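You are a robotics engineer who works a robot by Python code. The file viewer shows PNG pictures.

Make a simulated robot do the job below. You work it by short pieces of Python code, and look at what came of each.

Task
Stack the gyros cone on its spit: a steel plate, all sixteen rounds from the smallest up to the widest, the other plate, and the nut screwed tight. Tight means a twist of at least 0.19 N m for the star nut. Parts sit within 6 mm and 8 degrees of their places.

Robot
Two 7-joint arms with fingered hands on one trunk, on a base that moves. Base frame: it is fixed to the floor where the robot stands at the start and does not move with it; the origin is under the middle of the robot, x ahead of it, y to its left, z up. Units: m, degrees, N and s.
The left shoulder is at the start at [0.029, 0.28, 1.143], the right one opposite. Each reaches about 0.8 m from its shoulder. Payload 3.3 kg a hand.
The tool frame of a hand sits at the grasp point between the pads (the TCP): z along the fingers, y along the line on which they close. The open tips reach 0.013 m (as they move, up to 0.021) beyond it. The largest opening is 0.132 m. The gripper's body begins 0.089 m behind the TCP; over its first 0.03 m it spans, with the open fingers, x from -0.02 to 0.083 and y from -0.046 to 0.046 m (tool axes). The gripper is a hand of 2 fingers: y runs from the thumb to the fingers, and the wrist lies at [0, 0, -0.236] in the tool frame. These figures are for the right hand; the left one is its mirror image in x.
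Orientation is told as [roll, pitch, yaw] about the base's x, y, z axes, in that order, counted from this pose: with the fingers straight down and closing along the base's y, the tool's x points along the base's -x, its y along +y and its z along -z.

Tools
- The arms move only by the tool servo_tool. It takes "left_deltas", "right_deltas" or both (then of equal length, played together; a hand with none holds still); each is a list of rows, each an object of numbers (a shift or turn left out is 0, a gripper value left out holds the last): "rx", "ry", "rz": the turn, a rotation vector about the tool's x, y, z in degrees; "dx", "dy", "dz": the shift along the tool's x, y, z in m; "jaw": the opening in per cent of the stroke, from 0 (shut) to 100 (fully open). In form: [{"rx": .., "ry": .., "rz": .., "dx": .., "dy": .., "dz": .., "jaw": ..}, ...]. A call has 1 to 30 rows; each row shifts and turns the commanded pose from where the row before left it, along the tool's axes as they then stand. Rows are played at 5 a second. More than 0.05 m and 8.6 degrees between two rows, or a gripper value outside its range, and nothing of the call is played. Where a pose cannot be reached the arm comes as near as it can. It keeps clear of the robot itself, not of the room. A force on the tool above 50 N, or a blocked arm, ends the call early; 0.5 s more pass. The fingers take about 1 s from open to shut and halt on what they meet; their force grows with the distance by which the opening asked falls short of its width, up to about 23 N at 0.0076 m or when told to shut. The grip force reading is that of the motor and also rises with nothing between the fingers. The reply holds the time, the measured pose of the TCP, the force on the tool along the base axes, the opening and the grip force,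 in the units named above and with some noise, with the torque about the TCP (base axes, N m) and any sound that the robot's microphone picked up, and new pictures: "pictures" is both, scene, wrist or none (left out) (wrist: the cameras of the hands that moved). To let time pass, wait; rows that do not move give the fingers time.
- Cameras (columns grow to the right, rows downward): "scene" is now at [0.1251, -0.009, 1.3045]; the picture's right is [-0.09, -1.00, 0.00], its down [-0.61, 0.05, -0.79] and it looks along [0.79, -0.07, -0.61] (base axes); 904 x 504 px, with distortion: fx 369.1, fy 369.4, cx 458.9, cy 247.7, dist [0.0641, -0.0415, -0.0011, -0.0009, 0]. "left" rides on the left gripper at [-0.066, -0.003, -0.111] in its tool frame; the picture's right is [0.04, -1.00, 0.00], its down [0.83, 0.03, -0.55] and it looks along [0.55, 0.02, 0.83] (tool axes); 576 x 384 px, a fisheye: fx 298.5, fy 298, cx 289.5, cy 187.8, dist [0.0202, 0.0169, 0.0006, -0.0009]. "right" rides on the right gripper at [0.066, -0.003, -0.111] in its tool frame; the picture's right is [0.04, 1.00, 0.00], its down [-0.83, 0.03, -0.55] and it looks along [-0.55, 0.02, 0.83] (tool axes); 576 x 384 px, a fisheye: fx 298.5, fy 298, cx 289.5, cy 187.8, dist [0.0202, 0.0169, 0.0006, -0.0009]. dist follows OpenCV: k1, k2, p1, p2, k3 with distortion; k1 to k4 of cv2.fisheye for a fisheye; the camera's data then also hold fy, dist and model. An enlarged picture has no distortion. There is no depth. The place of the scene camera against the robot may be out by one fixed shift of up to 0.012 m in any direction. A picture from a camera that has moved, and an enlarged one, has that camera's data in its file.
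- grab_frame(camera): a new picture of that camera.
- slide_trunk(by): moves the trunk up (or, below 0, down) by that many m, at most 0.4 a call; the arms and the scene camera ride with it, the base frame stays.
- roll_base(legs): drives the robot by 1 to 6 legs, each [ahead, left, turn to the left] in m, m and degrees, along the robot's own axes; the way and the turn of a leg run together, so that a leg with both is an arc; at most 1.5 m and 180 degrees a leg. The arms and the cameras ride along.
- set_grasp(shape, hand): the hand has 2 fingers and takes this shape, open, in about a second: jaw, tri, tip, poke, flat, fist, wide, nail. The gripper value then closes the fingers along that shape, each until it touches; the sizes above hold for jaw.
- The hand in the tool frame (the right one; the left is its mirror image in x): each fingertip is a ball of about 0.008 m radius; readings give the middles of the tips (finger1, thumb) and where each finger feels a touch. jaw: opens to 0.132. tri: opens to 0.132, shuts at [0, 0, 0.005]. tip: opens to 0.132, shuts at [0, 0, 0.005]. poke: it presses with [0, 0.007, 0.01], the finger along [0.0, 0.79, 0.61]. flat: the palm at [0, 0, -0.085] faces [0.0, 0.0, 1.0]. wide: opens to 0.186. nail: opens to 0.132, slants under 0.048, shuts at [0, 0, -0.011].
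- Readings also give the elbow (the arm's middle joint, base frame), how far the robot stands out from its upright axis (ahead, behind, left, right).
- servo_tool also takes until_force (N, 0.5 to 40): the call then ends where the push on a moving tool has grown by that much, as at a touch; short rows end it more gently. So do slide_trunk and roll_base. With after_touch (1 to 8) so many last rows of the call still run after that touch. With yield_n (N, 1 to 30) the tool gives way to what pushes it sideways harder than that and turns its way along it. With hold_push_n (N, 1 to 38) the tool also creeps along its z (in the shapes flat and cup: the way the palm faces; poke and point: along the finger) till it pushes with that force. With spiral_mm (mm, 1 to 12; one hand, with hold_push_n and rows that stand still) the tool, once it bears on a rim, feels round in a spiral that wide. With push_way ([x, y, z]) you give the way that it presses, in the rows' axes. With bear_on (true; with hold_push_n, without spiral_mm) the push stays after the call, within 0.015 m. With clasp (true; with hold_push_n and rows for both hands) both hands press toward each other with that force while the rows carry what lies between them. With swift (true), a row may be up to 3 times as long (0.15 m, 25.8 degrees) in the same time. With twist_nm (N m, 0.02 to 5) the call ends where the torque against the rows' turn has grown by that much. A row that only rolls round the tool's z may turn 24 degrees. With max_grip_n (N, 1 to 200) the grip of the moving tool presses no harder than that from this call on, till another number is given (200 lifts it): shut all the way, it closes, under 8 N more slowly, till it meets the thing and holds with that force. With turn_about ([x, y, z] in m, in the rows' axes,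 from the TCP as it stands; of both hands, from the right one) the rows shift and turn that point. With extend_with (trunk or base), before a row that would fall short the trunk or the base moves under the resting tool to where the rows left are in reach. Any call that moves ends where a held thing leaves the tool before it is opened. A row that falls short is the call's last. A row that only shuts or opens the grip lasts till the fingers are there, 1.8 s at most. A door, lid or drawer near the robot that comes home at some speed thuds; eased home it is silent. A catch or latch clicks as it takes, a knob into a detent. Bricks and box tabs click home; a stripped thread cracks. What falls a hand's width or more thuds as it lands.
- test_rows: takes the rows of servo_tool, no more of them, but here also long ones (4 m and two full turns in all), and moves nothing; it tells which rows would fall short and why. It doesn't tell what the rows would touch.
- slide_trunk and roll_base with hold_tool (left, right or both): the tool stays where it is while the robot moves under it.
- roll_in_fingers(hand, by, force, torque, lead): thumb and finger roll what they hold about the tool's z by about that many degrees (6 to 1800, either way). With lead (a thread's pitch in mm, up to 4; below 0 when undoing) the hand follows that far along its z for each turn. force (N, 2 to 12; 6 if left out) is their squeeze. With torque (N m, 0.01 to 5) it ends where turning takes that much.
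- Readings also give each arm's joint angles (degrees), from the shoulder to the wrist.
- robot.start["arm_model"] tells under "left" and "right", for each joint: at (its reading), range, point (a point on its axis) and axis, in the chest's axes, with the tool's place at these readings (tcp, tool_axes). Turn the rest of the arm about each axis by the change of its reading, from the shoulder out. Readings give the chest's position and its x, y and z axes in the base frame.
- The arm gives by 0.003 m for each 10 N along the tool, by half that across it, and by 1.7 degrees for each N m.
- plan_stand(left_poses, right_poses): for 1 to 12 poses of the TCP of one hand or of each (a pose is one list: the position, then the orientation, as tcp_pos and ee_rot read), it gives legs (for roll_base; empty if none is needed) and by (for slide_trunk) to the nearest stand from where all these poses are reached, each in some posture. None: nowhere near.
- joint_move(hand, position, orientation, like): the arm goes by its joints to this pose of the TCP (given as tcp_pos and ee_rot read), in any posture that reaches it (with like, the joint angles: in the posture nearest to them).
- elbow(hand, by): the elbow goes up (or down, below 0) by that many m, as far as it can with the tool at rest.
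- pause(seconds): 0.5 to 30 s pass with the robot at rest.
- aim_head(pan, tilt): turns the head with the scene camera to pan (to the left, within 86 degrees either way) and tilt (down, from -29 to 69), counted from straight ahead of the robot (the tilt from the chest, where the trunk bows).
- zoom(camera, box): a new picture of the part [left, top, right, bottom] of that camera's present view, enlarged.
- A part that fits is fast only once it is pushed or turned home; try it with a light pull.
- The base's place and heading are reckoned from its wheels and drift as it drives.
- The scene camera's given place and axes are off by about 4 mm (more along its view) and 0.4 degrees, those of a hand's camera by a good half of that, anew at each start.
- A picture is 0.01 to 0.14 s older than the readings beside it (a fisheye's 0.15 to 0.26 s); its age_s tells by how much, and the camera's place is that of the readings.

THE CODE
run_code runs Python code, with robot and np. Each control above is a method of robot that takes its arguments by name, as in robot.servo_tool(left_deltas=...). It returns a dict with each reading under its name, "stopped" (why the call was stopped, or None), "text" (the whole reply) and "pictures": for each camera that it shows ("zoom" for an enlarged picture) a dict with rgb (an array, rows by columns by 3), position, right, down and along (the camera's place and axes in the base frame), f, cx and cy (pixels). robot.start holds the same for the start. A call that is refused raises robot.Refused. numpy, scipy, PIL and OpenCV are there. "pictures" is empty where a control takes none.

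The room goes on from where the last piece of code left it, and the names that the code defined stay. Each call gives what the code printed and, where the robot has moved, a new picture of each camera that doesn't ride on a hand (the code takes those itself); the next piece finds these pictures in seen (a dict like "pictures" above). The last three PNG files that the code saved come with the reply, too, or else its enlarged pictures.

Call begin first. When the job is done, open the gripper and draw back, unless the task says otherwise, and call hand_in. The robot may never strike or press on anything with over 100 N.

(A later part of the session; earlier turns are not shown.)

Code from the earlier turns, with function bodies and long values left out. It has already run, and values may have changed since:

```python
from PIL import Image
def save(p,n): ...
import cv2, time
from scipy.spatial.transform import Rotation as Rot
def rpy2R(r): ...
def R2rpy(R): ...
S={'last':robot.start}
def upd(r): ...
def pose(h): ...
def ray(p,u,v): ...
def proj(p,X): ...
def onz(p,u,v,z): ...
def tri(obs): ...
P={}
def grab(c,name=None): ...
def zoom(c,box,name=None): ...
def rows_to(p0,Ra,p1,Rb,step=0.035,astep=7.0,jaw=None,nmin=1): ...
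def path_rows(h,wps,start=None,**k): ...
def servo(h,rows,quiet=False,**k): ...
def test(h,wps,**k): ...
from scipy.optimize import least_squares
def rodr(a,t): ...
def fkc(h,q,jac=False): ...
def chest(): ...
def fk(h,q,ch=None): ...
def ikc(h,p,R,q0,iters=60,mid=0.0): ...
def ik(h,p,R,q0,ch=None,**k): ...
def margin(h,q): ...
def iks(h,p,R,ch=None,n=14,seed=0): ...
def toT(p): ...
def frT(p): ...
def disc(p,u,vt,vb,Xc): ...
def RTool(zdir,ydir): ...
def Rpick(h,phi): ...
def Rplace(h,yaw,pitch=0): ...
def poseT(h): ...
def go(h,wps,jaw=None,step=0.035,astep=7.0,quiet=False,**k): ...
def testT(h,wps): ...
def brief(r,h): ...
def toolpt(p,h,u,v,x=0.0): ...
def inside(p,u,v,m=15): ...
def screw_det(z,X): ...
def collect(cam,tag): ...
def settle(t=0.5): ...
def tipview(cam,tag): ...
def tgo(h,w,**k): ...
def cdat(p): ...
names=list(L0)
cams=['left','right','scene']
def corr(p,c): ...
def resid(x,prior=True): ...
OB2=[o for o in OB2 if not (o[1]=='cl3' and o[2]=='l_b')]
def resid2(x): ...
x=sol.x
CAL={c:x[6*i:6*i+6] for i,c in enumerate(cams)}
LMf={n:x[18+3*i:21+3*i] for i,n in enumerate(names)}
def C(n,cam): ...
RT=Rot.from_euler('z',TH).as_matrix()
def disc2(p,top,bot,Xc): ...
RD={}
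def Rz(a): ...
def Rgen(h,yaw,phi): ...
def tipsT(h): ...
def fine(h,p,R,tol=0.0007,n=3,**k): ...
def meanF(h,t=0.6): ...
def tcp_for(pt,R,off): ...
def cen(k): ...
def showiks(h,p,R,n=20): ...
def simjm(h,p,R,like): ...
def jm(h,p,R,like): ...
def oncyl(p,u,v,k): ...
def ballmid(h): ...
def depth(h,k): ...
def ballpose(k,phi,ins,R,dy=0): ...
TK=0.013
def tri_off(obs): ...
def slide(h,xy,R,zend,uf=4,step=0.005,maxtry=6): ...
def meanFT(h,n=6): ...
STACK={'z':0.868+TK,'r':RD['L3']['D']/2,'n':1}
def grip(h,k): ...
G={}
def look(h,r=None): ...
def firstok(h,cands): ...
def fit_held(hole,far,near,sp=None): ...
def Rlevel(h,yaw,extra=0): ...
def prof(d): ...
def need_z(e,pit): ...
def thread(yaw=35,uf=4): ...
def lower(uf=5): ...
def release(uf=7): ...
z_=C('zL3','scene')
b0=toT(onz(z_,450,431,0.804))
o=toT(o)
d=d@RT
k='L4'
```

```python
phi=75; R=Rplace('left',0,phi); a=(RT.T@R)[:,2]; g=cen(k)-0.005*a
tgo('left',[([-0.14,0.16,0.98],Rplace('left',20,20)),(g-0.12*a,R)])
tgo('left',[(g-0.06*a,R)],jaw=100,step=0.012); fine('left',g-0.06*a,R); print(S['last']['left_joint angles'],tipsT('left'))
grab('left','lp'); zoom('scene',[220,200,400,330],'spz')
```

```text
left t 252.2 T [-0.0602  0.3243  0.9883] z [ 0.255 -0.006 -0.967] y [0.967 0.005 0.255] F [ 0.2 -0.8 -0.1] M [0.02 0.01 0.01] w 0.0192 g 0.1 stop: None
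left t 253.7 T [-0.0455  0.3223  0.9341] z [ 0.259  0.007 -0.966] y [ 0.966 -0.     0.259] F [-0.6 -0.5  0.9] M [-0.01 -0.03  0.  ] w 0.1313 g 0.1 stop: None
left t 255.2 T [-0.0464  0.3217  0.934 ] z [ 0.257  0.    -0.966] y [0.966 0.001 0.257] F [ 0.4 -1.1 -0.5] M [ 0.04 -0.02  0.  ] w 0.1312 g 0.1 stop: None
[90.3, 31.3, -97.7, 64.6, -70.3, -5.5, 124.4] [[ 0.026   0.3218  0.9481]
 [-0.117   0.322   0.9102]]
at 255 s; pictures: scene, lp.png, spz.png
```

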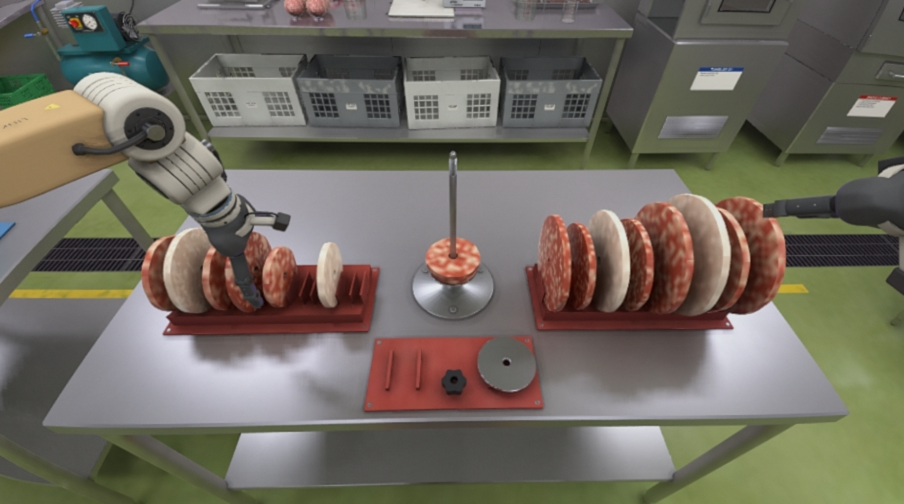

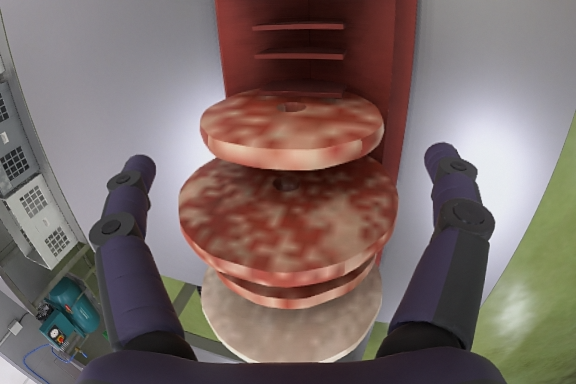

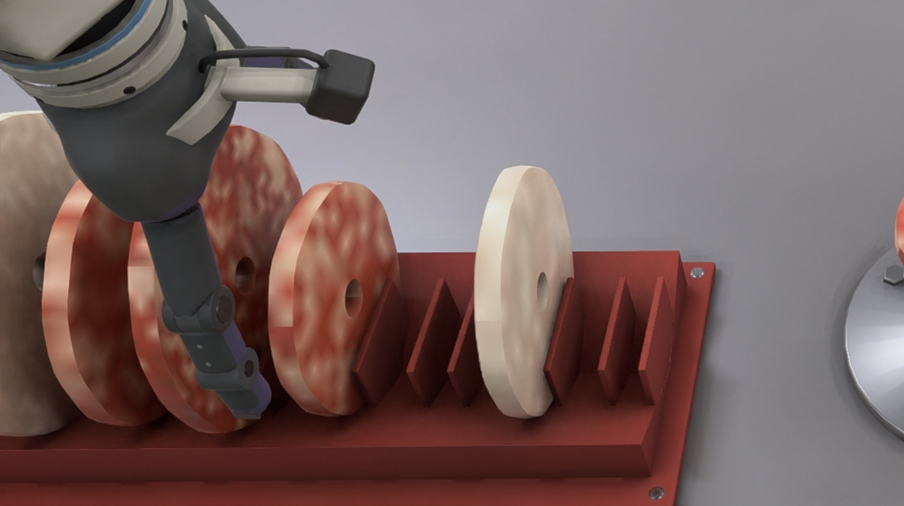

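```python
a_=C('lp','left'); A,B=oncyl(a_,291,148,k),oncyl(a_,291,169,k); print(A,B,(A[1]+B[1])/2)
X,e=tri([(a_,291,106),(C('spz','scene'),353,299)]); print('hole',toT(X),e,cen(k))
yy=float(np.clip((A[1]+B[1])/2,0.321,0.325)); g[1]=yy
r=go('left',[(g,R)],step=0.004,until_force=3); fine('left',g,R); print(tipsT('left'))
r=servo('left',[{'jaw':j} for j in (95,91,88,85,82,78,75,75)]); print(r.get('left_touch'),tipsT('left'))
grab('left','lp'); zoom('scene',[220,200,400,330],'spz')
```

```text
[-0.0446  0.3146  0.9252] [-0.0441  0.3257  0.9253] 0.3201844708924252
hole [-0.0315  0.3139  0.8729] [0.0015219244116790676, 0.0015219244116791602] [-0.029   0.3225  0.8706]
left t 259.2 T [-0.0316  0.3226  0.8739] z [ 0.257  0.002 -0.966] y [0.966 0.003 0.257] F [ 0.8 -0.3 -0.1] M [-0.02  0.01  0.01] w 0.1312 g 0.3 stop: None
left t 260.8 T [-0.0317  0.3209  0.876 ] z [ 0.255 -0.006 -0.967] y [0.967 0.005 0.255] F [ 0.7 -0.3  0.5] M [-0.    0.01  0.  ] w 0.1312 g 0.0 stop: None
[[ 0.0408  0.3212  0.89  ]
 [-0.1023  0.3209  0.8523]]
left t 263.2 T [-0.0313  0.3219  0.8743] z [ 0.255 -0.006 -0.967] y [0.967 0.005 0.255] F [-0.1 -0.   0.3] M [ 0.02 -0.01 -0.01] w 0.1132 g 22.7 stop: None
[[0.0004, 0.0533, 0.0094], [0.0001, -0.0551, -0.0001]] [[ 0.0279  0.3224  0.8819]
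 [-0.0879  0.322   0.8527]]
at 263 s; pictures: scene, lp.png, spz.png
```

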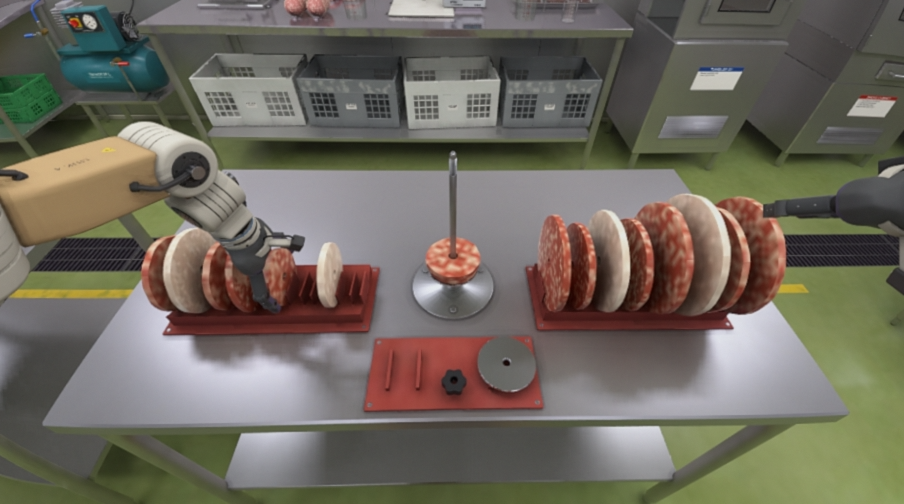

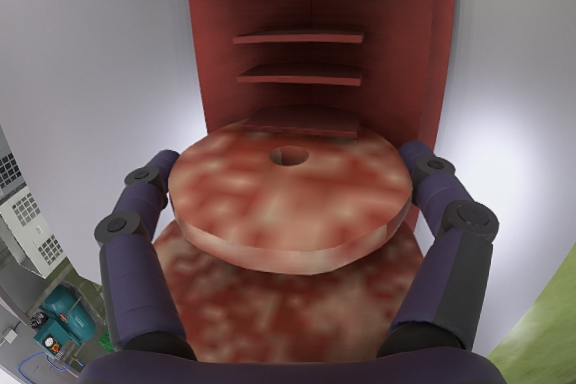

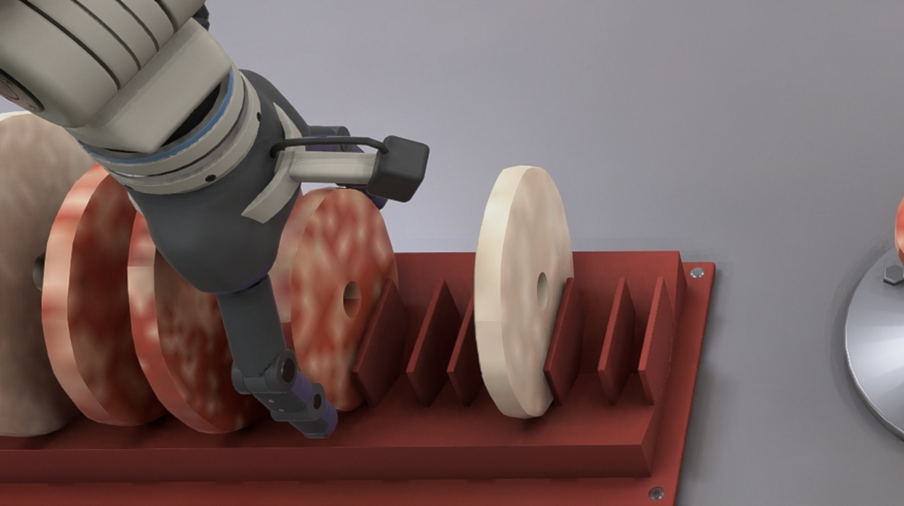

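```python
p1,Q1=poseT('left'); G.update(k=k,h='left',HO=np.array([0.0005,-0.0009,0.0045]))
tgo('left',[(p1+[0,0,0.05],None),(p1+[-0.03,0,0.15],None)],step=0.012); print(meanF('left'))
Rp=Rgen('left',35,0); hov=(tcp_for([0,0,1.155],Rp,G['HO']),Rp)
c1=[([-0.10,0.20,1.06],Rgen('left',35,15)),([-0.09,0.11,1.15],Rp),hov]
c2=[([-0.10,0.24,1.04],Rplace('left',35,30)),([-0.10,0.18,1.06],Rgen('left',40,5)),([-0.09,0.11,1.15],Rp),hov]
w=firstok('left',[c1,c2]); go('left',w,step=0.02,astep=5)
fine('left',tcp_for([0,0,1.145],Rp,G['HO']),Rp); print(meanF('left'),S['last'].get('left_touch'),S['last']['left_joint angles'])
look('left')
```

```text
left t 266.6 T [-0.0613  0.3198  1.0254] z [ 0.254 -0.005 -0.967] y [0.967 0.001 0.254] F [-0.  -0.1 -1.7] M [ 0.    0.01 -0.02] w 0.1131 g 23.3 stop: None
[-0.1204 -0.0201 -1.42  ]
path 0
left t 276.2 T [-0.0064  0.0003  1.1534] z [ 0.817 -0.577 -0.002] y [-0.577 -0.817 -0.007] F [ 0.3  0.4 -2.4] M [0.01 0.03 0.03] w 0.1104 g 23.4 stop: None
left t 278.7 T [-0.003   0.0017  1.1456] z [ 0.817 -0.577 -0.001] y [-0.577 -0.817  0.002] F [ 0.4  0.2 -1.1] M [-0.   -0.03  0.02] w 0.1104 g 22.9 stop: None
[-0.2498  0.4517 -1.43  ] [[0.0003, 0.0549, 0.0087], [0.0006, -0.0542, -0.0019]] [80.1, 23.3, -105.8, 95.0, 27.8, -36.1, -14.2]
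at 279 s; pictures: scene, lp.png, lpz.png, spz.png
```

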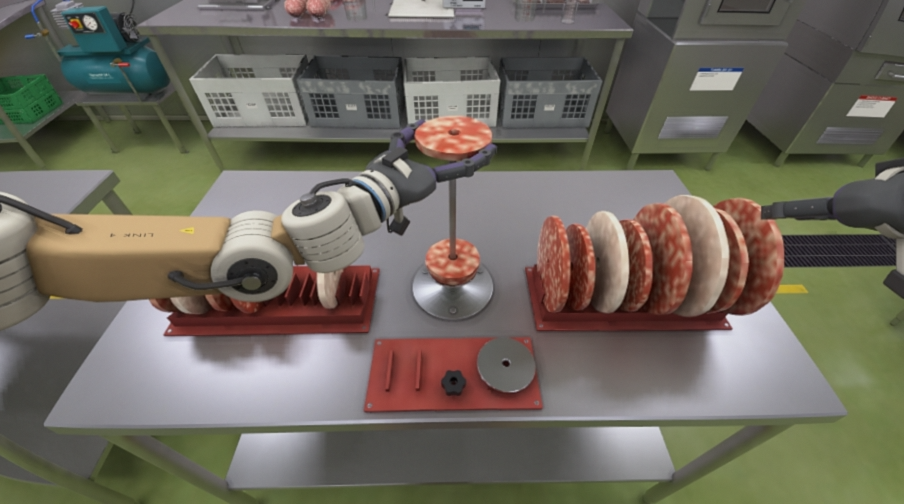

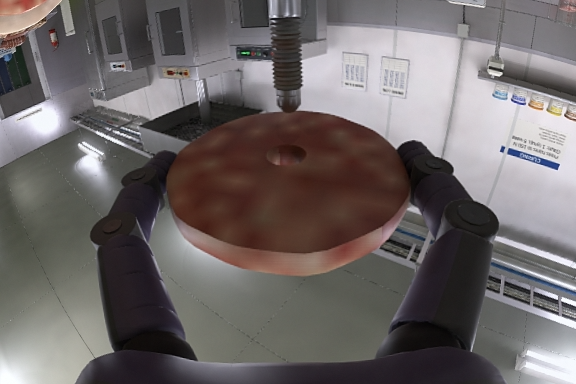

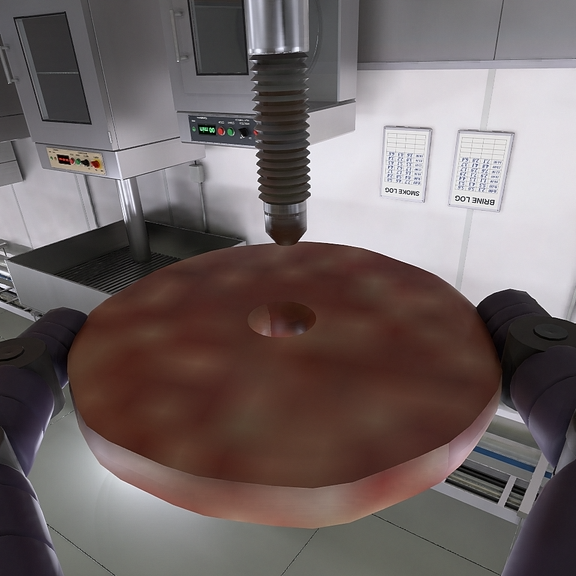

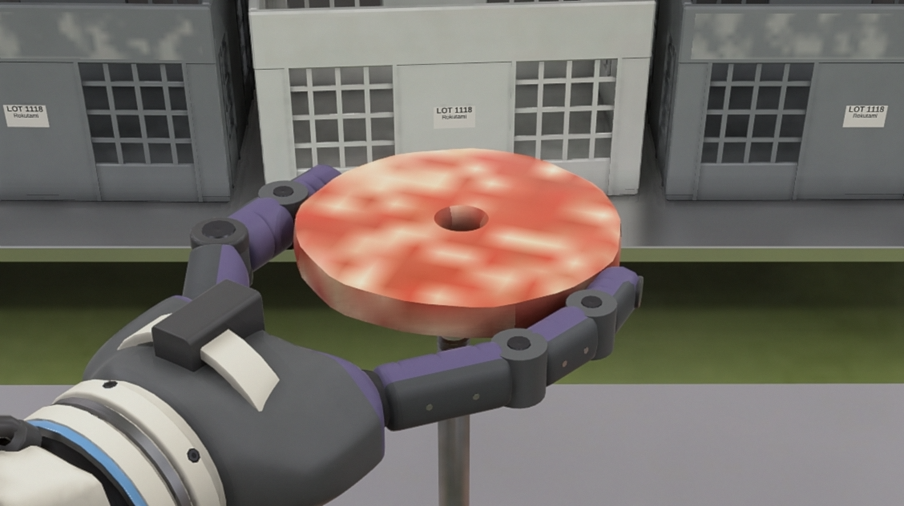

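```python
def fit_rim(wr_ring,wr_hole,hd_ring,hd_hole,wsign=-1):
    h=G['h'];k=G['k'];r=RD[k]['D']/2-0.001; p,Q=poseT(h)
    a_=C('lpz',h); b_=C('spz','scene'); b_=dict(b_); b_['position']=b_['position']+RT@np.array([0.0035,0,0])
    def res(x):
        c=frT(x[:3]); n=RT@np.array([x[3],x[4],1]); n/=np.linalg.norm(n); out=[]
        for cam,ring,hole,sg,w in ((a_,wr_ring,wr_hole,wsign,0.0006),(b_,hd_ring,hd_hole,1,0.0012)):
            c0=c+sg*n*TK/2
            if hole is not None:
                o,d=ray(cam,*hole); out+=list(np.cross(d,c0-o)/w)
            for px in ring:
                o,d=ray(cam,*px); X=o+d*((c0-o)@n)/(d@n); out.append((np.linalg.norm(X-c0)-r)/(w*2))
        return np.array(out)
    s=least_squares(res,np.r_[p+Q@G['HO'],0,0],x_scale=[.001]*3+[.02]*2); n=np.array([s.x[3],s.x[4],1]); n/=np.linalg.norm(n)
    G.update(HO=Q.T@(s.x[:3]-p),N=Q.T@n); print('centre',s.x[:3],'tilt',np.degrees(np.arccos(n[2])),'HO',G['HO'],'N',G['N'],s.fun.round(1))
fit_rim([(285,243),(290,488),(70,372),(500,385)],(282,319),[(465,149),(465,307),(296,225),(621,232)],(461,218))
X,e=tri([(C('lpz','left'),287,240),(C('spz','scene'),454,330)]); print(proj(C('lpz','left'),frT([0,0,1.1206])),proj(C('lpz','left'),frT([0,0,1.082])))
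```

```text
centre [ 0.0021 -0.0031  1.1474] tilt 2.489629115013399 HO [0.0017 0.0011 0.0068] N [0.9991 0.0065 0.0427] [-0.7 -1.4  0.7 -0.3  1.3 -0.8  0.1 -0.5  0.8 -0.3  0.1  0.4 -0.2 -1. ]
[[285.5491 253.733 ]] [[277.2556  65.8616]]
at 279 s; pictures: none, as the robot has not moved
```

```python
z=zoom('left',[250,0,330,120],'tipz')
OB2+=[('left','near1','tip',cdat(P['lpz']),287,241),('left','near1','thb',cdat(P['lpz']),278,51)]
def refit():
    global x,CAL,LMf
    sol=least_squares(resid2,x,loss='soft_l1',x_scale=0.001); x=sol.x
    CAL={c:x[6*i:6*i+6] for i,c in enumerate(cams)}
    for c in cams: print(c,CAL[c][:3]*1000,np.degrees(CAL[c][3:]))
    LMf={n:x[18+3*i:21+3*i] for i,n in enumerate(names)}
    print(toT(LMf['tip']),toT(LMf['thb']),toT(LMf['l_f']))
    e=np.linalg.norm(resid(x,False).reshape(-1,3),axis=1)*0.7; print(e.mean(),e[-12:].round(1))
xold=x.copy(); refit()
im=P['tipz']['rgb'].copy()
for zz in (1.1206,1.110,1.082):
    ring=np.array([[0.006*np.cos(t),0.006*np.sin(t),zz] for t in np.linspace(0,6.28,24)])
    for u,v in proj(C('tipz','left'),frT(ring)): cv2.circle(im,(int(u),int(v)),1,(0,255,0),-1)
Image.fromarray(im).save('ov.png')
```

```text
left [ 0.5703  2.3163 -2.2709] [-0.1596 -0.0833  0.1027]
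right [-0.2097  1.8069 -2.4593] [ 0.128   0.0364 -0.1119]
scene [ 7.9662 -3.2388 -3.9952] [-0.3056  0.3347 -0.4752]
[ 0.0012 -0.      1.1203] [0.0013 0.0001 1.0816] [-0.1005  0.1686  0.8054]
0.6478230078847922 [0.3 0.2 0.5 0.4 0.3 0.5 1.  0.9 1.2 0.4 0.9 0.6]
at 279 s; pictures: tipz.png, ov.png
```

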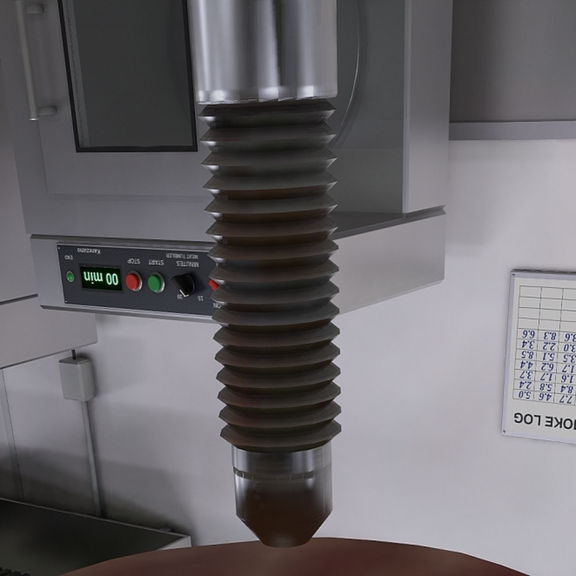

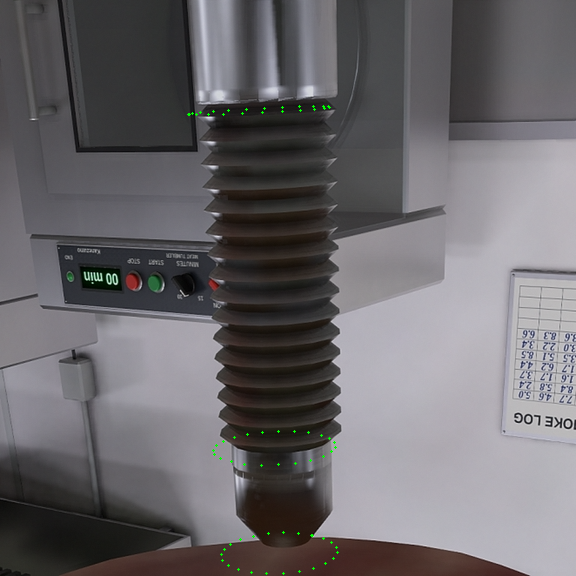

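```python
spb=(LMf['tip']+LMf['thb'])/2; OT=np.array([spb[0],spb[1],0])
for k_ in RD: RD[k_]['x']=-0.0302
fit_rim([(285,243),(290,488),(70,372),(500,385)],(282,319),[(465,149),(465,307),(296,225),(621,232)],(461,218))
def Rlevel_rim(h,yaw):
    R=Rgen(h,yaw,0); n=R@G['N']; ax=np.cross(n,[0,0,1.]); s=np.linalg.norm(ax)
    return Rot.from_rotvec(ax/s*np.arcsin(s)).as_matrix()@R
def place_rim(yaw=35,jaws=(80,85,90,95,100,100)):
    h=G['h'];k=G['k']; Rp=Rlevel_rim(h,yaw); G['Rp']=Rp
    fine(h,tcp_for([0,0,1.136],Rp,G['HO']),Rp)
    t=tcp_for([0,0,1.095],Rp,G['HO']); xy,ok=slide(h,t[:2],Rp,t[2],uf=4,step=0.003,maxtry=4)
    if not ok: return False
    zt=tcp_for([0,0,STACK['z']+TK/2],Rp,G['HO'])[2]
    xy,ok=slide(h,xy,Rp,zt+0.006,uf=5); G['xy']=xy
    if not ok: return False
    r=go(h,[([xy[0],xy[1],zt-0.005],Rp)],step=0.0012,until_force=3.5); p,Q=poseT(h); print('seat z',(p+Q@G['HO'])[2]-TK/2,'expected',STACK['z'],meanF(h))
    return True
ok=place_rim(); print(ok,S['last']['left_joint angles'])
zoom('scene',[352,190,552,310],'spz')
```

```text
centre [ 0.0005 -0.0026  1.1484] tilt 2.523603806893746 HO [0.0027 0.0009 0.0062] N [0.999  0.0044 0.0435] [-0.5 -1.3  0.5 -0.4  1.3 -1.2  0.1 -0.2  0.7  0.1 -0.2  0.5 -0.4 -0.9]
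left t 280.0 T [-0.0051  0.0042  1.1329] z [ 0.82  -0.57   0.042] y [-0.571 -0.821  0.003] F [ 0.1 -0.7 -0.9] M [-0.   -0.01  0.01] w 0.1104 g 23.1 stop: None
  slide [-0.0047  0.0036  1.0934] [-0.5  0.8 -1.4] 
  slide [-0.005   0.0039  0.9515] [ 0.   0.1 -2.1] 
  slide [-0.0037  0.0041  0.9015] [ 0.6  0.4 -1.5] 
left t 294.1 T [-0.005   0.0038  0.898 ] z [ 0.82  -0.57   0.039] y [-0.571 -0.821  0.009] F [ 0.2 -0.2 -0.8] M [-0.04  0.03  0.01] w 0.1104 g 23.8 stop: stopped in row 8 (left hand): the force on the tool changed by as much as was asked; the commanded pose now lies on the row's line, as far along as the tool got
seat z 0.8944783917580468 expected 0.894 [-0.0115  0.1385  0.29  ]
True [38.5, -7.9, -74.8, 19.6, 36.2, 25.6, -32.6]
at 295 s; pictures: scene, spz.png
```

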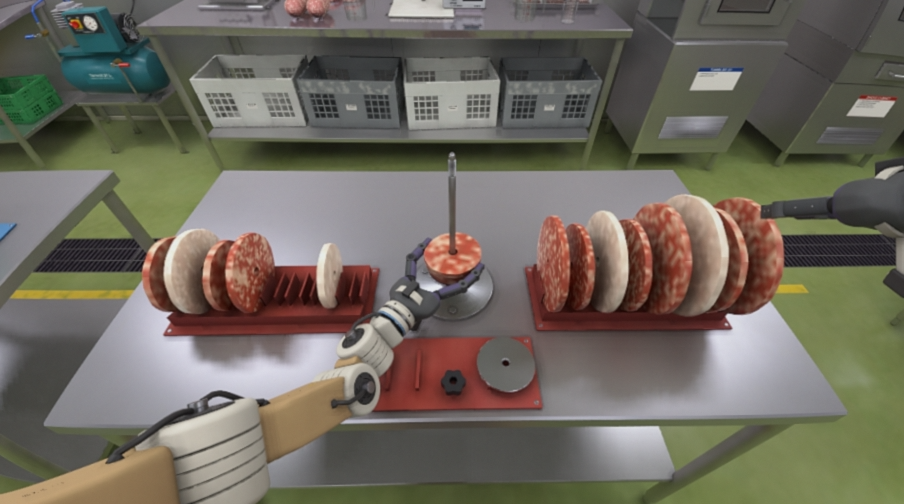

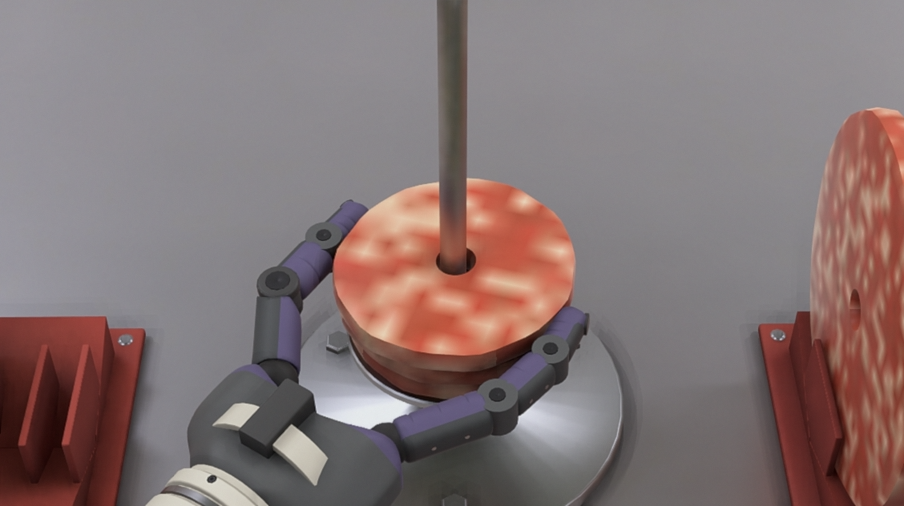

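```python
def release_rim(jaws=(80,85,90,95,100,100)):
    h=G['h'];k=G['k']
    servo(h,[{'jaw':j} for j in jaws],quiet=True); p,Q=poseT(h)
    tgo(h,[(p-0.03*Q[:,2]+[0,0,0.012],None),(p-0.09*Q[:,2]+[0,0,0.07],None)],step=0.012)
    STACK.update(z=STACK['z']+TK,r=RD[k]['D']/2,n=STACK['n']+1); print(STACK)
    zc=proj(C(grab('scene'),'scene'),frT([0,0,STACK['z']]))[0]; zoom('scene',[zc[0]-100,zc[1]-60,zc[0]+100,zc[1]+60],'stk')
release_rim()
k='L2'; phi=75; R=Rplace('left',0,phi); a=(RT.T@R)[:,2]; g=cen(k)-0.005*a
w=firstok('left',[[([-0.13,0.17,1.03],Rplace('left',25,35)),(g-0.13*a,R)],[([-0.13,0.17,1.03],Rgen('left',30,45)),(g-0.13*a,R)]]); go('left',w)
tgo('left',[(g-0.06*a,R)],jaw=100,step=0.012); fine('left',g-0.06*a,R); print(S['last']['left_joint angles'],tipsT('left'))
grab('left','lp'); zoom('scene',[250,200,430,330],'spz')
```

```text
left t 300.3 T [-0.0786  0.0551  0.9621] z [ 0.822 -0.568  0.047] y [-0.568 -0.823 -0.001] F [ 0.2 -0.8  0. ] M [-0.02  0.01  0.02] w 0.1318 g 0.2 stop: None
{'z': 0.907, 'r': 0.05682262941293878, 'n': 3}
path 0
left t 305.3 T [-0.064   0.2313  1.0059] z [ 0.25  -0.003 -0.968] y [ 0.968 -0.003  0.25 ] F [ 0.   0.5 -0.1] M [ 0.01  0.   -0.02] w 0.1318 g 0.0 stop: None
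left t 306.9 T [-0.0458  0.2304  0.9381] z [ 0.261  0.    -0.965] y [ 0.965 -0.006  0.261] F [-0.2 -0.   0.2] M [-0.02 -0.02  0.02] w 0.1318 g 0.0 stop: None
left t 308.4 T [-0.0471  0.2287  0.9383] z [ 0.259 -0.008 -0.966] y [ 0.966 -0.004  0.259] F [ 1.  -0.7 -0.5] M [ 0.01  0.03 -0.02] w 0.1318 g 0.0 stop: None
[90.5, 18.7, -99.0, 62.3, -70.8, -6.3, 134.5] [[ 0.0259  0.2285  0.9518]
 [-0.1182  0.2288  0.9136]]
at 308 s; pictures: scene, stk.png, lp.png, spz.png
```

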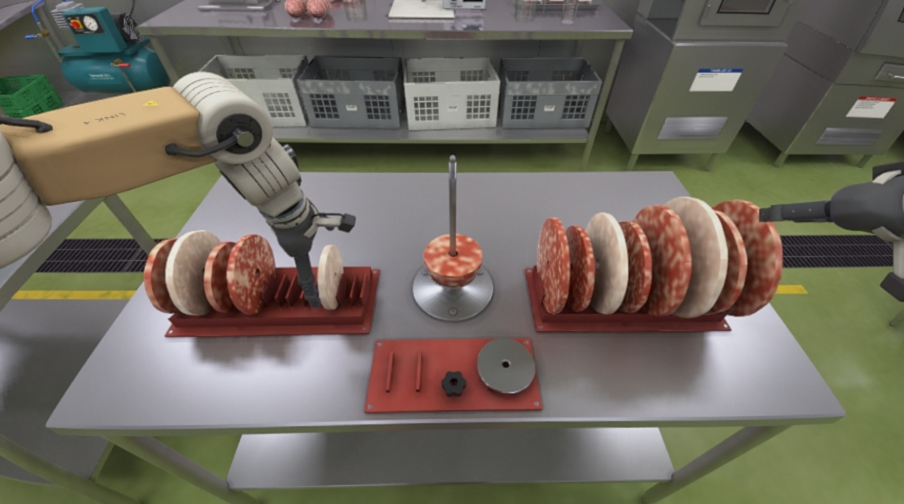

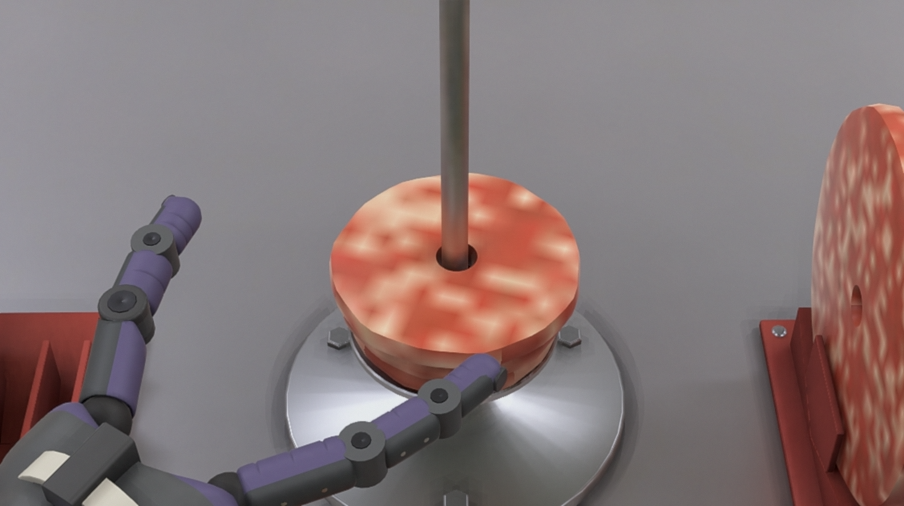

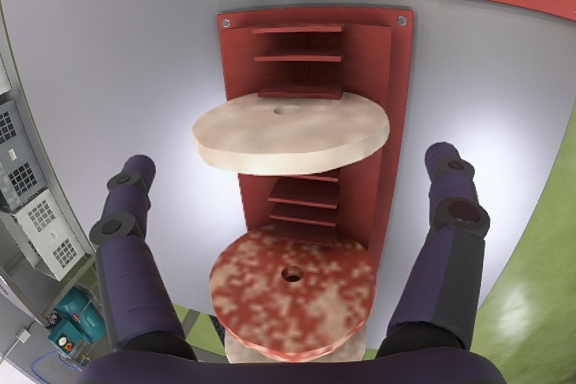

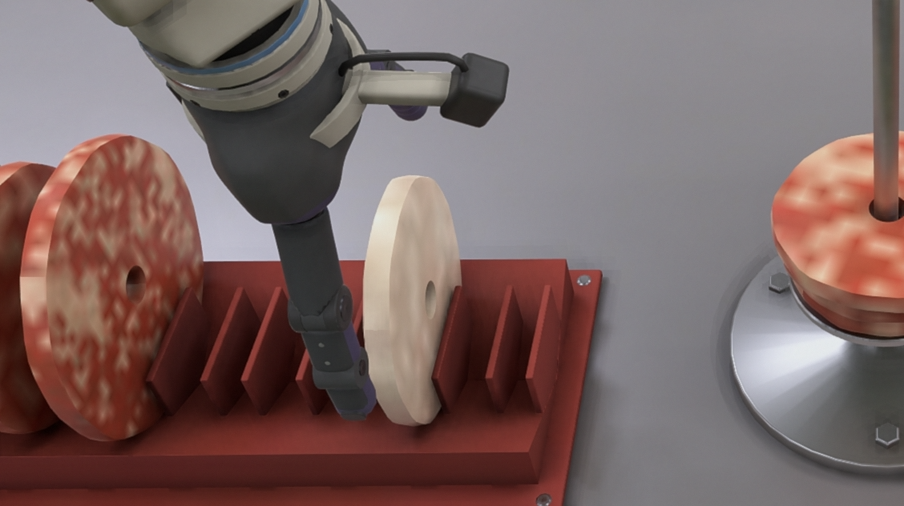

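```python
a_=C('lp','left'); A,B=oncyl(a_,291,153,k),oncyl(a_,291,175,k); print(A,B,(A[1]+B[1])/2)
X,e=tri([(a_,287,110),(C('spz','scene'),431,298)]); print('hole',toT(X),e,cen(k))
def carry_rim(yaw=35):
    h=G['h']; p1,Q1=poseT(h); t=np.array(S['last'][h+'_touch']); G['HO']=np.array([0.001,t[:,1].mean(),0.0055])
    tgo(h,[(p1+[0,0,0.05],None),(p1+[-0.03,0,0.16],None)],step=0.012); print(meanF(h))
    Rp=Rgen(h,yaw,0); hov=(tcp_for([0,0,1.155],Rp,G['HO']),Rp)
    c1=[([-0.10,0.20,1.07],Rgen(h,35,15)),([-0.09,0.11,1.15],Rp),hov]
    c2=[([-0.10,0.24,1.05],Rplace(h,35,30)),([-0.10,0.18,1.07],Rgen(h,40,5)),([-0.09,0.11,1.15],Rp),hov]
    w=firstok(h,[c1,c2]); r=go(h,w,step=0.02,astep=5)
    if r['stopped']: raise RuntimeError(r['stopped'])
    fine(h,tcp_for([0,0,1.145],Rp,G['HO']),Rp); print(meanF(h),S['last'].get(h+'_touch'),S['last'][h+'_joint angles'])
    look(h)
g[1]=0.2305
r=go('left',[(g,R)],step=0.004,until_force=3)
if r['stopped']: raise RuntimeError
fine('left',g,R); print(tipsT('left'))
r=servo('left',[{'jaw':j} for j in (97,94,91,88,85,82,80,80)]); print(r.get('left_touch'),tipsT('left'))
G.update(k=k,h='left')
if r['left_grip_force']>15 and r['left_gripper_width']>0.11: carry_rim()
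```

```text
[-0.0452  0.223   0.9338] [-0.0447  0.2345  0.9339] 0.22875613741332895
hole [-0.026   0.2249  0.8714] [0.0006394445730569952, 0.0006394445730569083] [-0.0302  0.2305  0.8748]
left t 312.2 T [-0.0298  0.2286  0.8811] z [ 0.254 -0.    -0.967] y [ 0.967 -0.     0.254] F [-0.4 -0.1  0.2] M [ 0.06 -0.01  0.  ] w 0.1318 g 0.1 stop: None
left t 313.9 T [-0.0316  0.2301  0.8794] z [ 0.262  0.003 -0.965] y [ 0.965 -0.003  0.262] F [0.1 0.4 0.6] M [-0.01 -0.    0.06] w 0.1318 g 0.1 stop: None
[[ 0.0413  0.23    0.8932]
 [-0.1027  0.2302  0.8544]]
left t 315.9 T [-0.032   0.2303  0.8798] z [ 0.262  0.003 -0.965] y [ 0.965 -0.003  0.262] F [0.2 0.8 2.1] M [-0.03  0.03 -0.01] w 0.1223 g 22.8 stop: None
[[0.0, 0.0584, 0.0092], [-0.0005, -0.0592, -0.0002]] [[ 0.0309  0.2292  0.8891]
 [-0.0934  0.2303  0.8559]]
left t 319.4 T [-0.0616  0.2312  1.0385] z [ 0.259  0.001 -0.966] y [ 0.966 -0.002  0.259] F [ 0.2  0.2 -1.6] M [ 0.02  0.02 -0.01] w 0.1222 g 23.4 stop: None
[ 0.0244 -0.1114 -1.71  ]
path 0
left t 328.8 T [-0.0037  0.0013  1.1579] z [ 0.823 -0.568  0.005] y [-0.568 -0.823  0.002] F [-0.4  0.8 -1.5] M [0.   0.01 0.02] w 0.1218 g 23.0 stop: None
left t 330.5 T [-0.0017  0.0015  1.1446] z [ 0.819 -0.574  0.   ] y [-0.574 -0.819 -0.   ] F [-0.  -0.1 -2.1] M [ 0.04 -0.01  0.03] w 0.1218 g 23.3 stop: None
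[-0.1071 -0.0154 -1.65  ] [[0.0003, 0.0586, 0.0094], [0.0001, -0.0581, 0.0009]] [80.9, 23.0, -107.3, 94.6, 28.5, -36.3, -13.5]
at 331 s; pictures: scene, lp.png, lpz.png, spz.png
```

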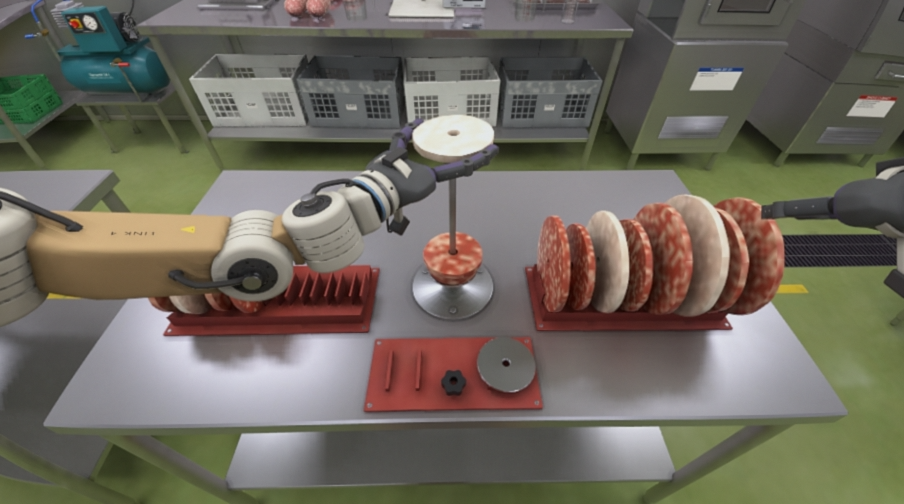

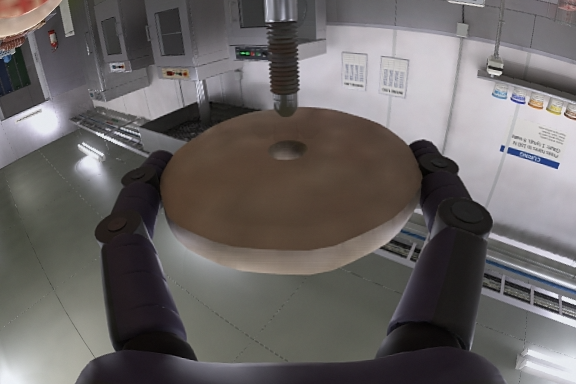

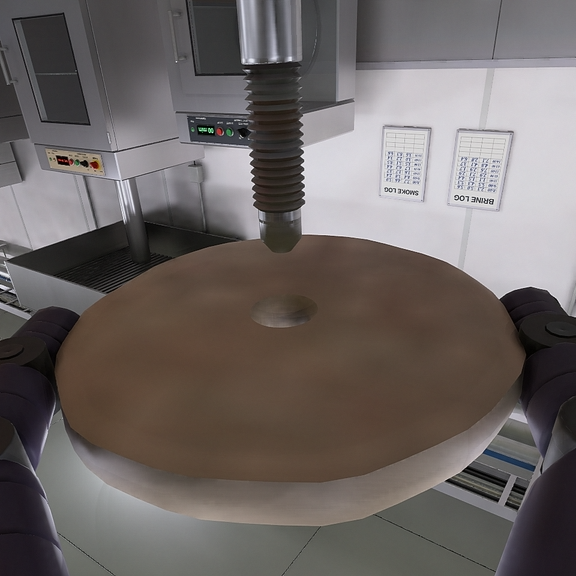

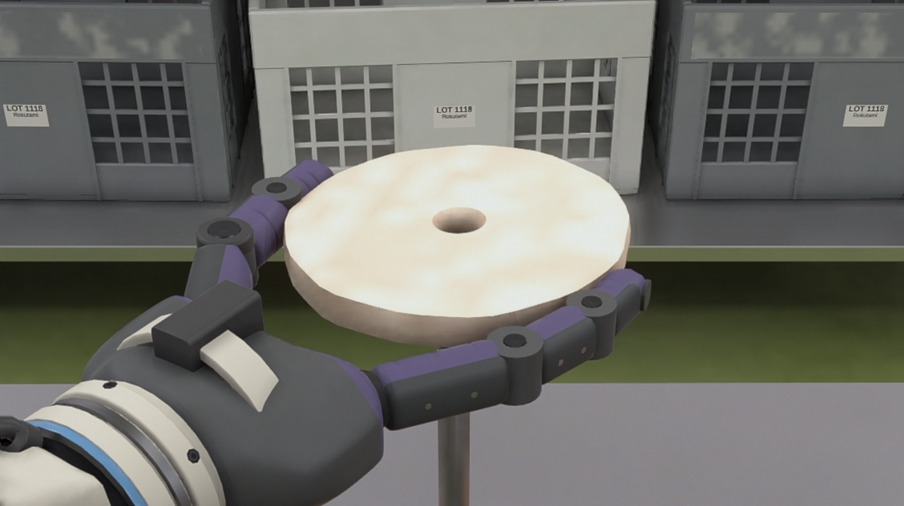

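```python
fit_rim([(300,235),(290,482),(57,365),(522,355)],(284,310),[(470,145),(460,317),(285,228),(630,222)],(459,220))
ok=place_rim(); print(ok,S['last']['left_joint angles'])
if ok:
    release_rim(jaws=(85,90,95,100,100))
    tgo('left',[([-0.14,0.22,1.04],Rplace('left',25,35))])
    upd(robot.set_grasp(shape='wide',hand='left')); ims=[]
    for j in (100,85,76,70):
        r=servo('left',[{'jaw':j}]*2,quiet=True); print(j,r['left_gripper_width'],r['left_fingertips'])
        pp=C(grab('left'),'left'); im=pp['rgb'].copy(); t,Rr=pose('left'); zc=np.mean([q[2] for q in r['left_fingertips']]); rad=r['left_gripper_width']/2
        ring=np.array([t+Rr@np.array([0,rad*np.sin(s),zc+rad*np.cos(s)]) for s in np.linspace(0,6.28,80)])
        for u,v in proj(pp,ring): cv2.circle(im,(int(u),int(v)),1,(0,255,0),-1)
        ims.append(im)
    Image.fromarray(np.vstack([np.hstack(ims[:2]),np.hstack(ims[2:])])).save('shapes.png')
```

```text
centre [ 0.0034 -0.0024  1.1457] tilt 2.655090543007641 HO [0.0011 0.0004 0.0067] N [ 0.9988 -0.0487  0.0101] [-0.2 -0.7  0.2 -0.1  1.2 -1.5 -1.  -0.2  0.5  0.1 -0.   1.2 -0.6 -1. ]
left t 332.5 T [-0.0055  0.0046  1.1346] z [ 0.819 -0.574  0.011] y [-0.573 -0.818 -0.049] F [ 0.2  0.  -1.6] M [ 0.03  0.01 -0.02] w 0.1218 g 23.1 stop: None
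  slide [-0.005   0.0052  1.0951] [-0.   0.4 -2.2] 
  slide [-0.0055  0.0046  0.9536] [-1.8 -0.7 -1. ] 
     mean [-1.3 -0.1 -1.5]
  slide [-0.0053  0.0049  0.9185] [-0.1 -0.5 -1.3] 
left t 346.9 T [-0.0071  0.0041  0.9141] z [ 0.816 -0.578  0.01 ] y [-0.577 -0.815 -0.041] F [-0.9  0.4  1.8] M [-0.16  0.06  0.  ] w 0.1217 g 23.0 stop: stopped in row 7 (left hand): the force on the tool changed by as much as was asked; the commanded pose now lies on the row's line, as far along as the tool got
seat z 0.9087566622672876 expected 0.907 [-0.6277 -0.4095  1.54  ]
True [47.9, 1.3, -112.0, 35.2, 48.4, -4.5, -11.4]
left t 351.8 T [-0.079   0.0572  0.9826] z [ 0.819 -0.574  0.009] y [-0.573 -0.818 -0.046] F [ 0.2  0.2 -0.2] M [ 0.01  0.02 -0.01] w 0.1319 g 0.1 stop: None
{'z': 0.92, 'r': 0.06082653723619973, 'n': 4}
left t 355.3 T [-0.1429  0.2192  1.0411] z [ 0.742 -0.347 -0.574] y [ 0.519 -0.245  0.819] F [-0.2  0.2 -0.1] M [0.   0.   0.05] w 0.1319 g 0.0 stop: None
100 0.1838 [[0.0003, 0.1002, -0.0111], [0.0013, -0.1019, -0.0142]]
85 0.1566 [[-0.0001, 0.0877, -0.0021], [-0.0002, -0.0876, -0.0036]]
76 0.1358 [[0.0008, 0.0784, 0.003], [-0.0005, -0.0792, 0.0021]]
70 0.1296 [[0.0001, 0.0727, 0.0054], [-0.0001, -0.0735, 0.0042]]
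at 361 s; pictures: scene, stk.png, shapes.png
```

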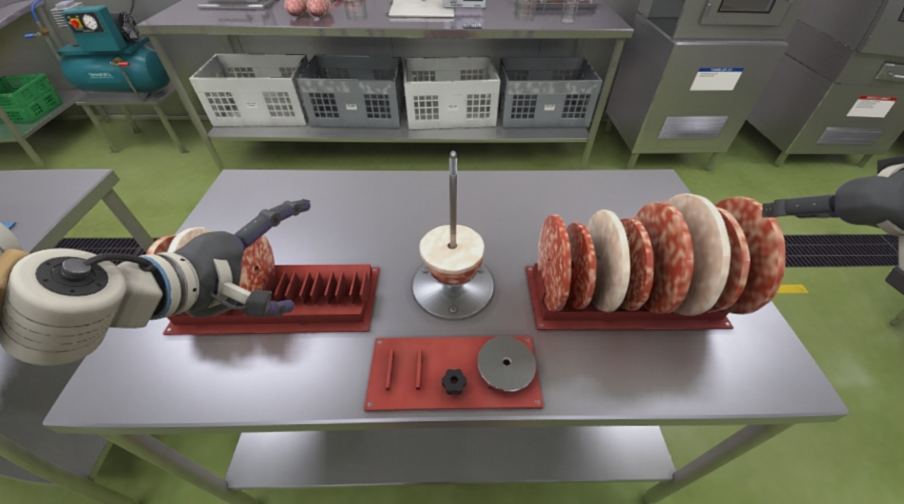

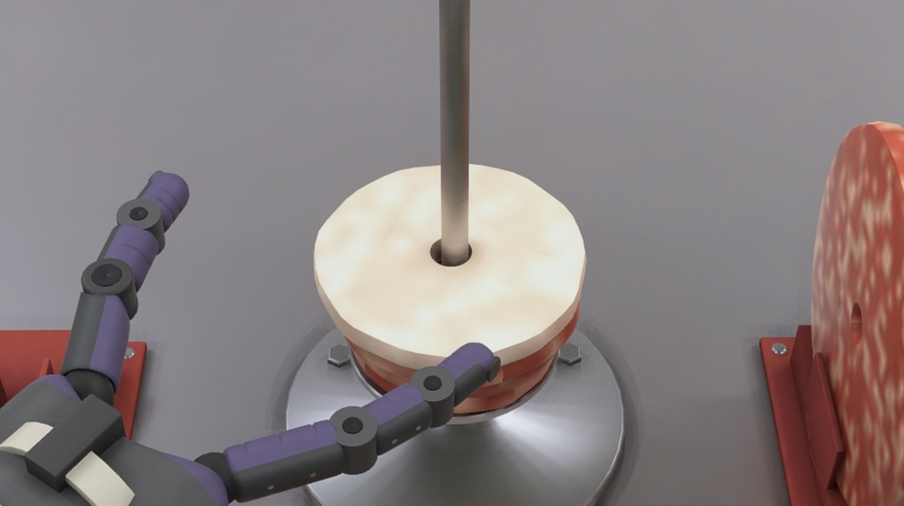

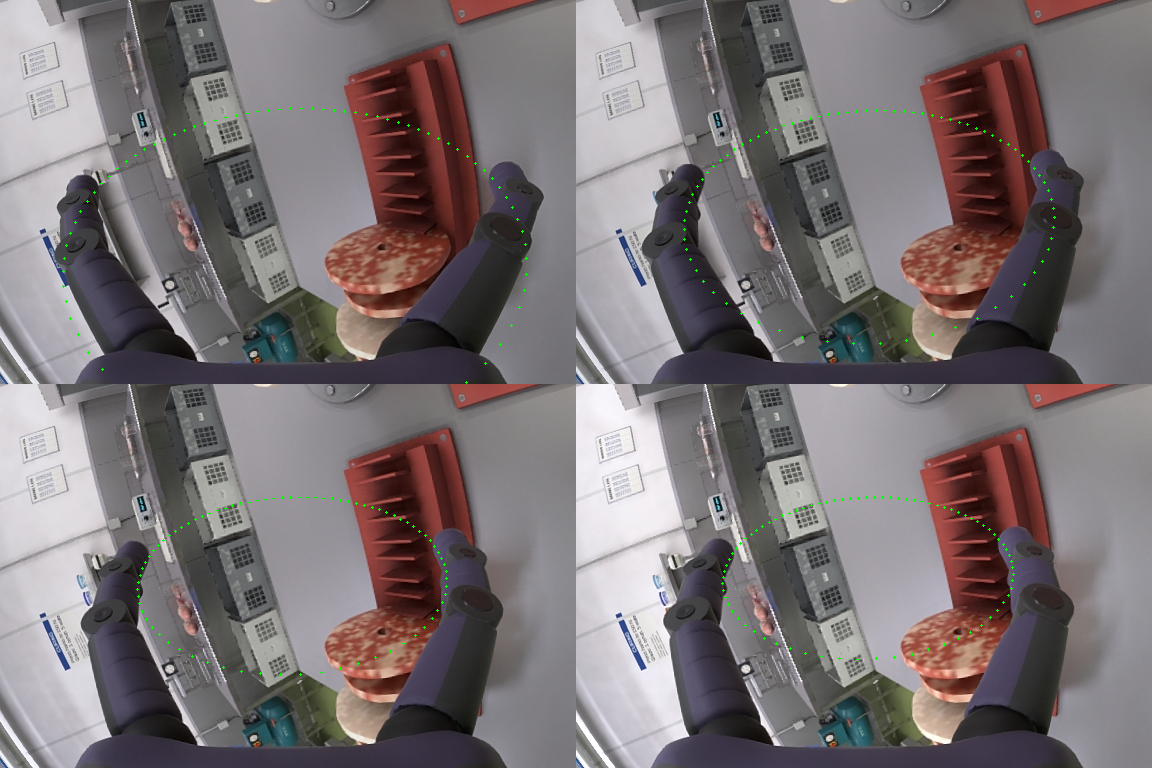

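```python
k='L6'; phi=75; R=Rplace('left',0,phi); a=(RT.T@R)[:,2]; g=cen(k)-0.004*a
tgo('left',[(g-0.14*a,R)],jaw=84)
tgo('left',[(g-0.06*a,R)],step=0.012); fine('left',g-0.06*a,R); print(S['last']['left_joint angles'],tipsT('left'))
print(testT('left',[(g,R)]))
grab('left','lp'); zoom('scene',[130,190,330,335],'spz')
```

```text
left t 363.2 T [-0.0678  0.4147  1.0182] z [ 0.259 -0.003 -0.966] y [0.966 0.004 0.259] F [ 0.4  0.  -0.1] M [-0.02 -0.04  0.01] w 0.1555 g 0.1 stop: None
left t 364.9 T [-0.0449  0.4144  0.9405] z [ 0.261 -0.001 -0.965] y [0.965 0.003 0.261] F [-0.4  0.6  0.4] M [ 0.02 -0.04  0.03] w 0.1555 g 0.1 stop: None
left t 366.0 T [-0.0466  0.4145  0.9407] z [ 0.257 -0.004 -0.966] y [0.966 0.004 0.257] F [0.2 0.1 0.3] M [-0.   -0.01 -0.01] w 0.1555 g 0.0 stop: None
[98.0, 38.6, -114.8, 61.7, -60.7, 8.0, 117.8] [[ 0.0358  0.4148  0.9643]
 [-0.132   0.414   0.9212]]
every row is in reach
left fingertips at the last pose, as now bent (base frame): [[0.779, 0.401, 0.908], [0.628, 0.329, 0.864]]
at 366 s; pictures: scene, lp.png, spz.png
```

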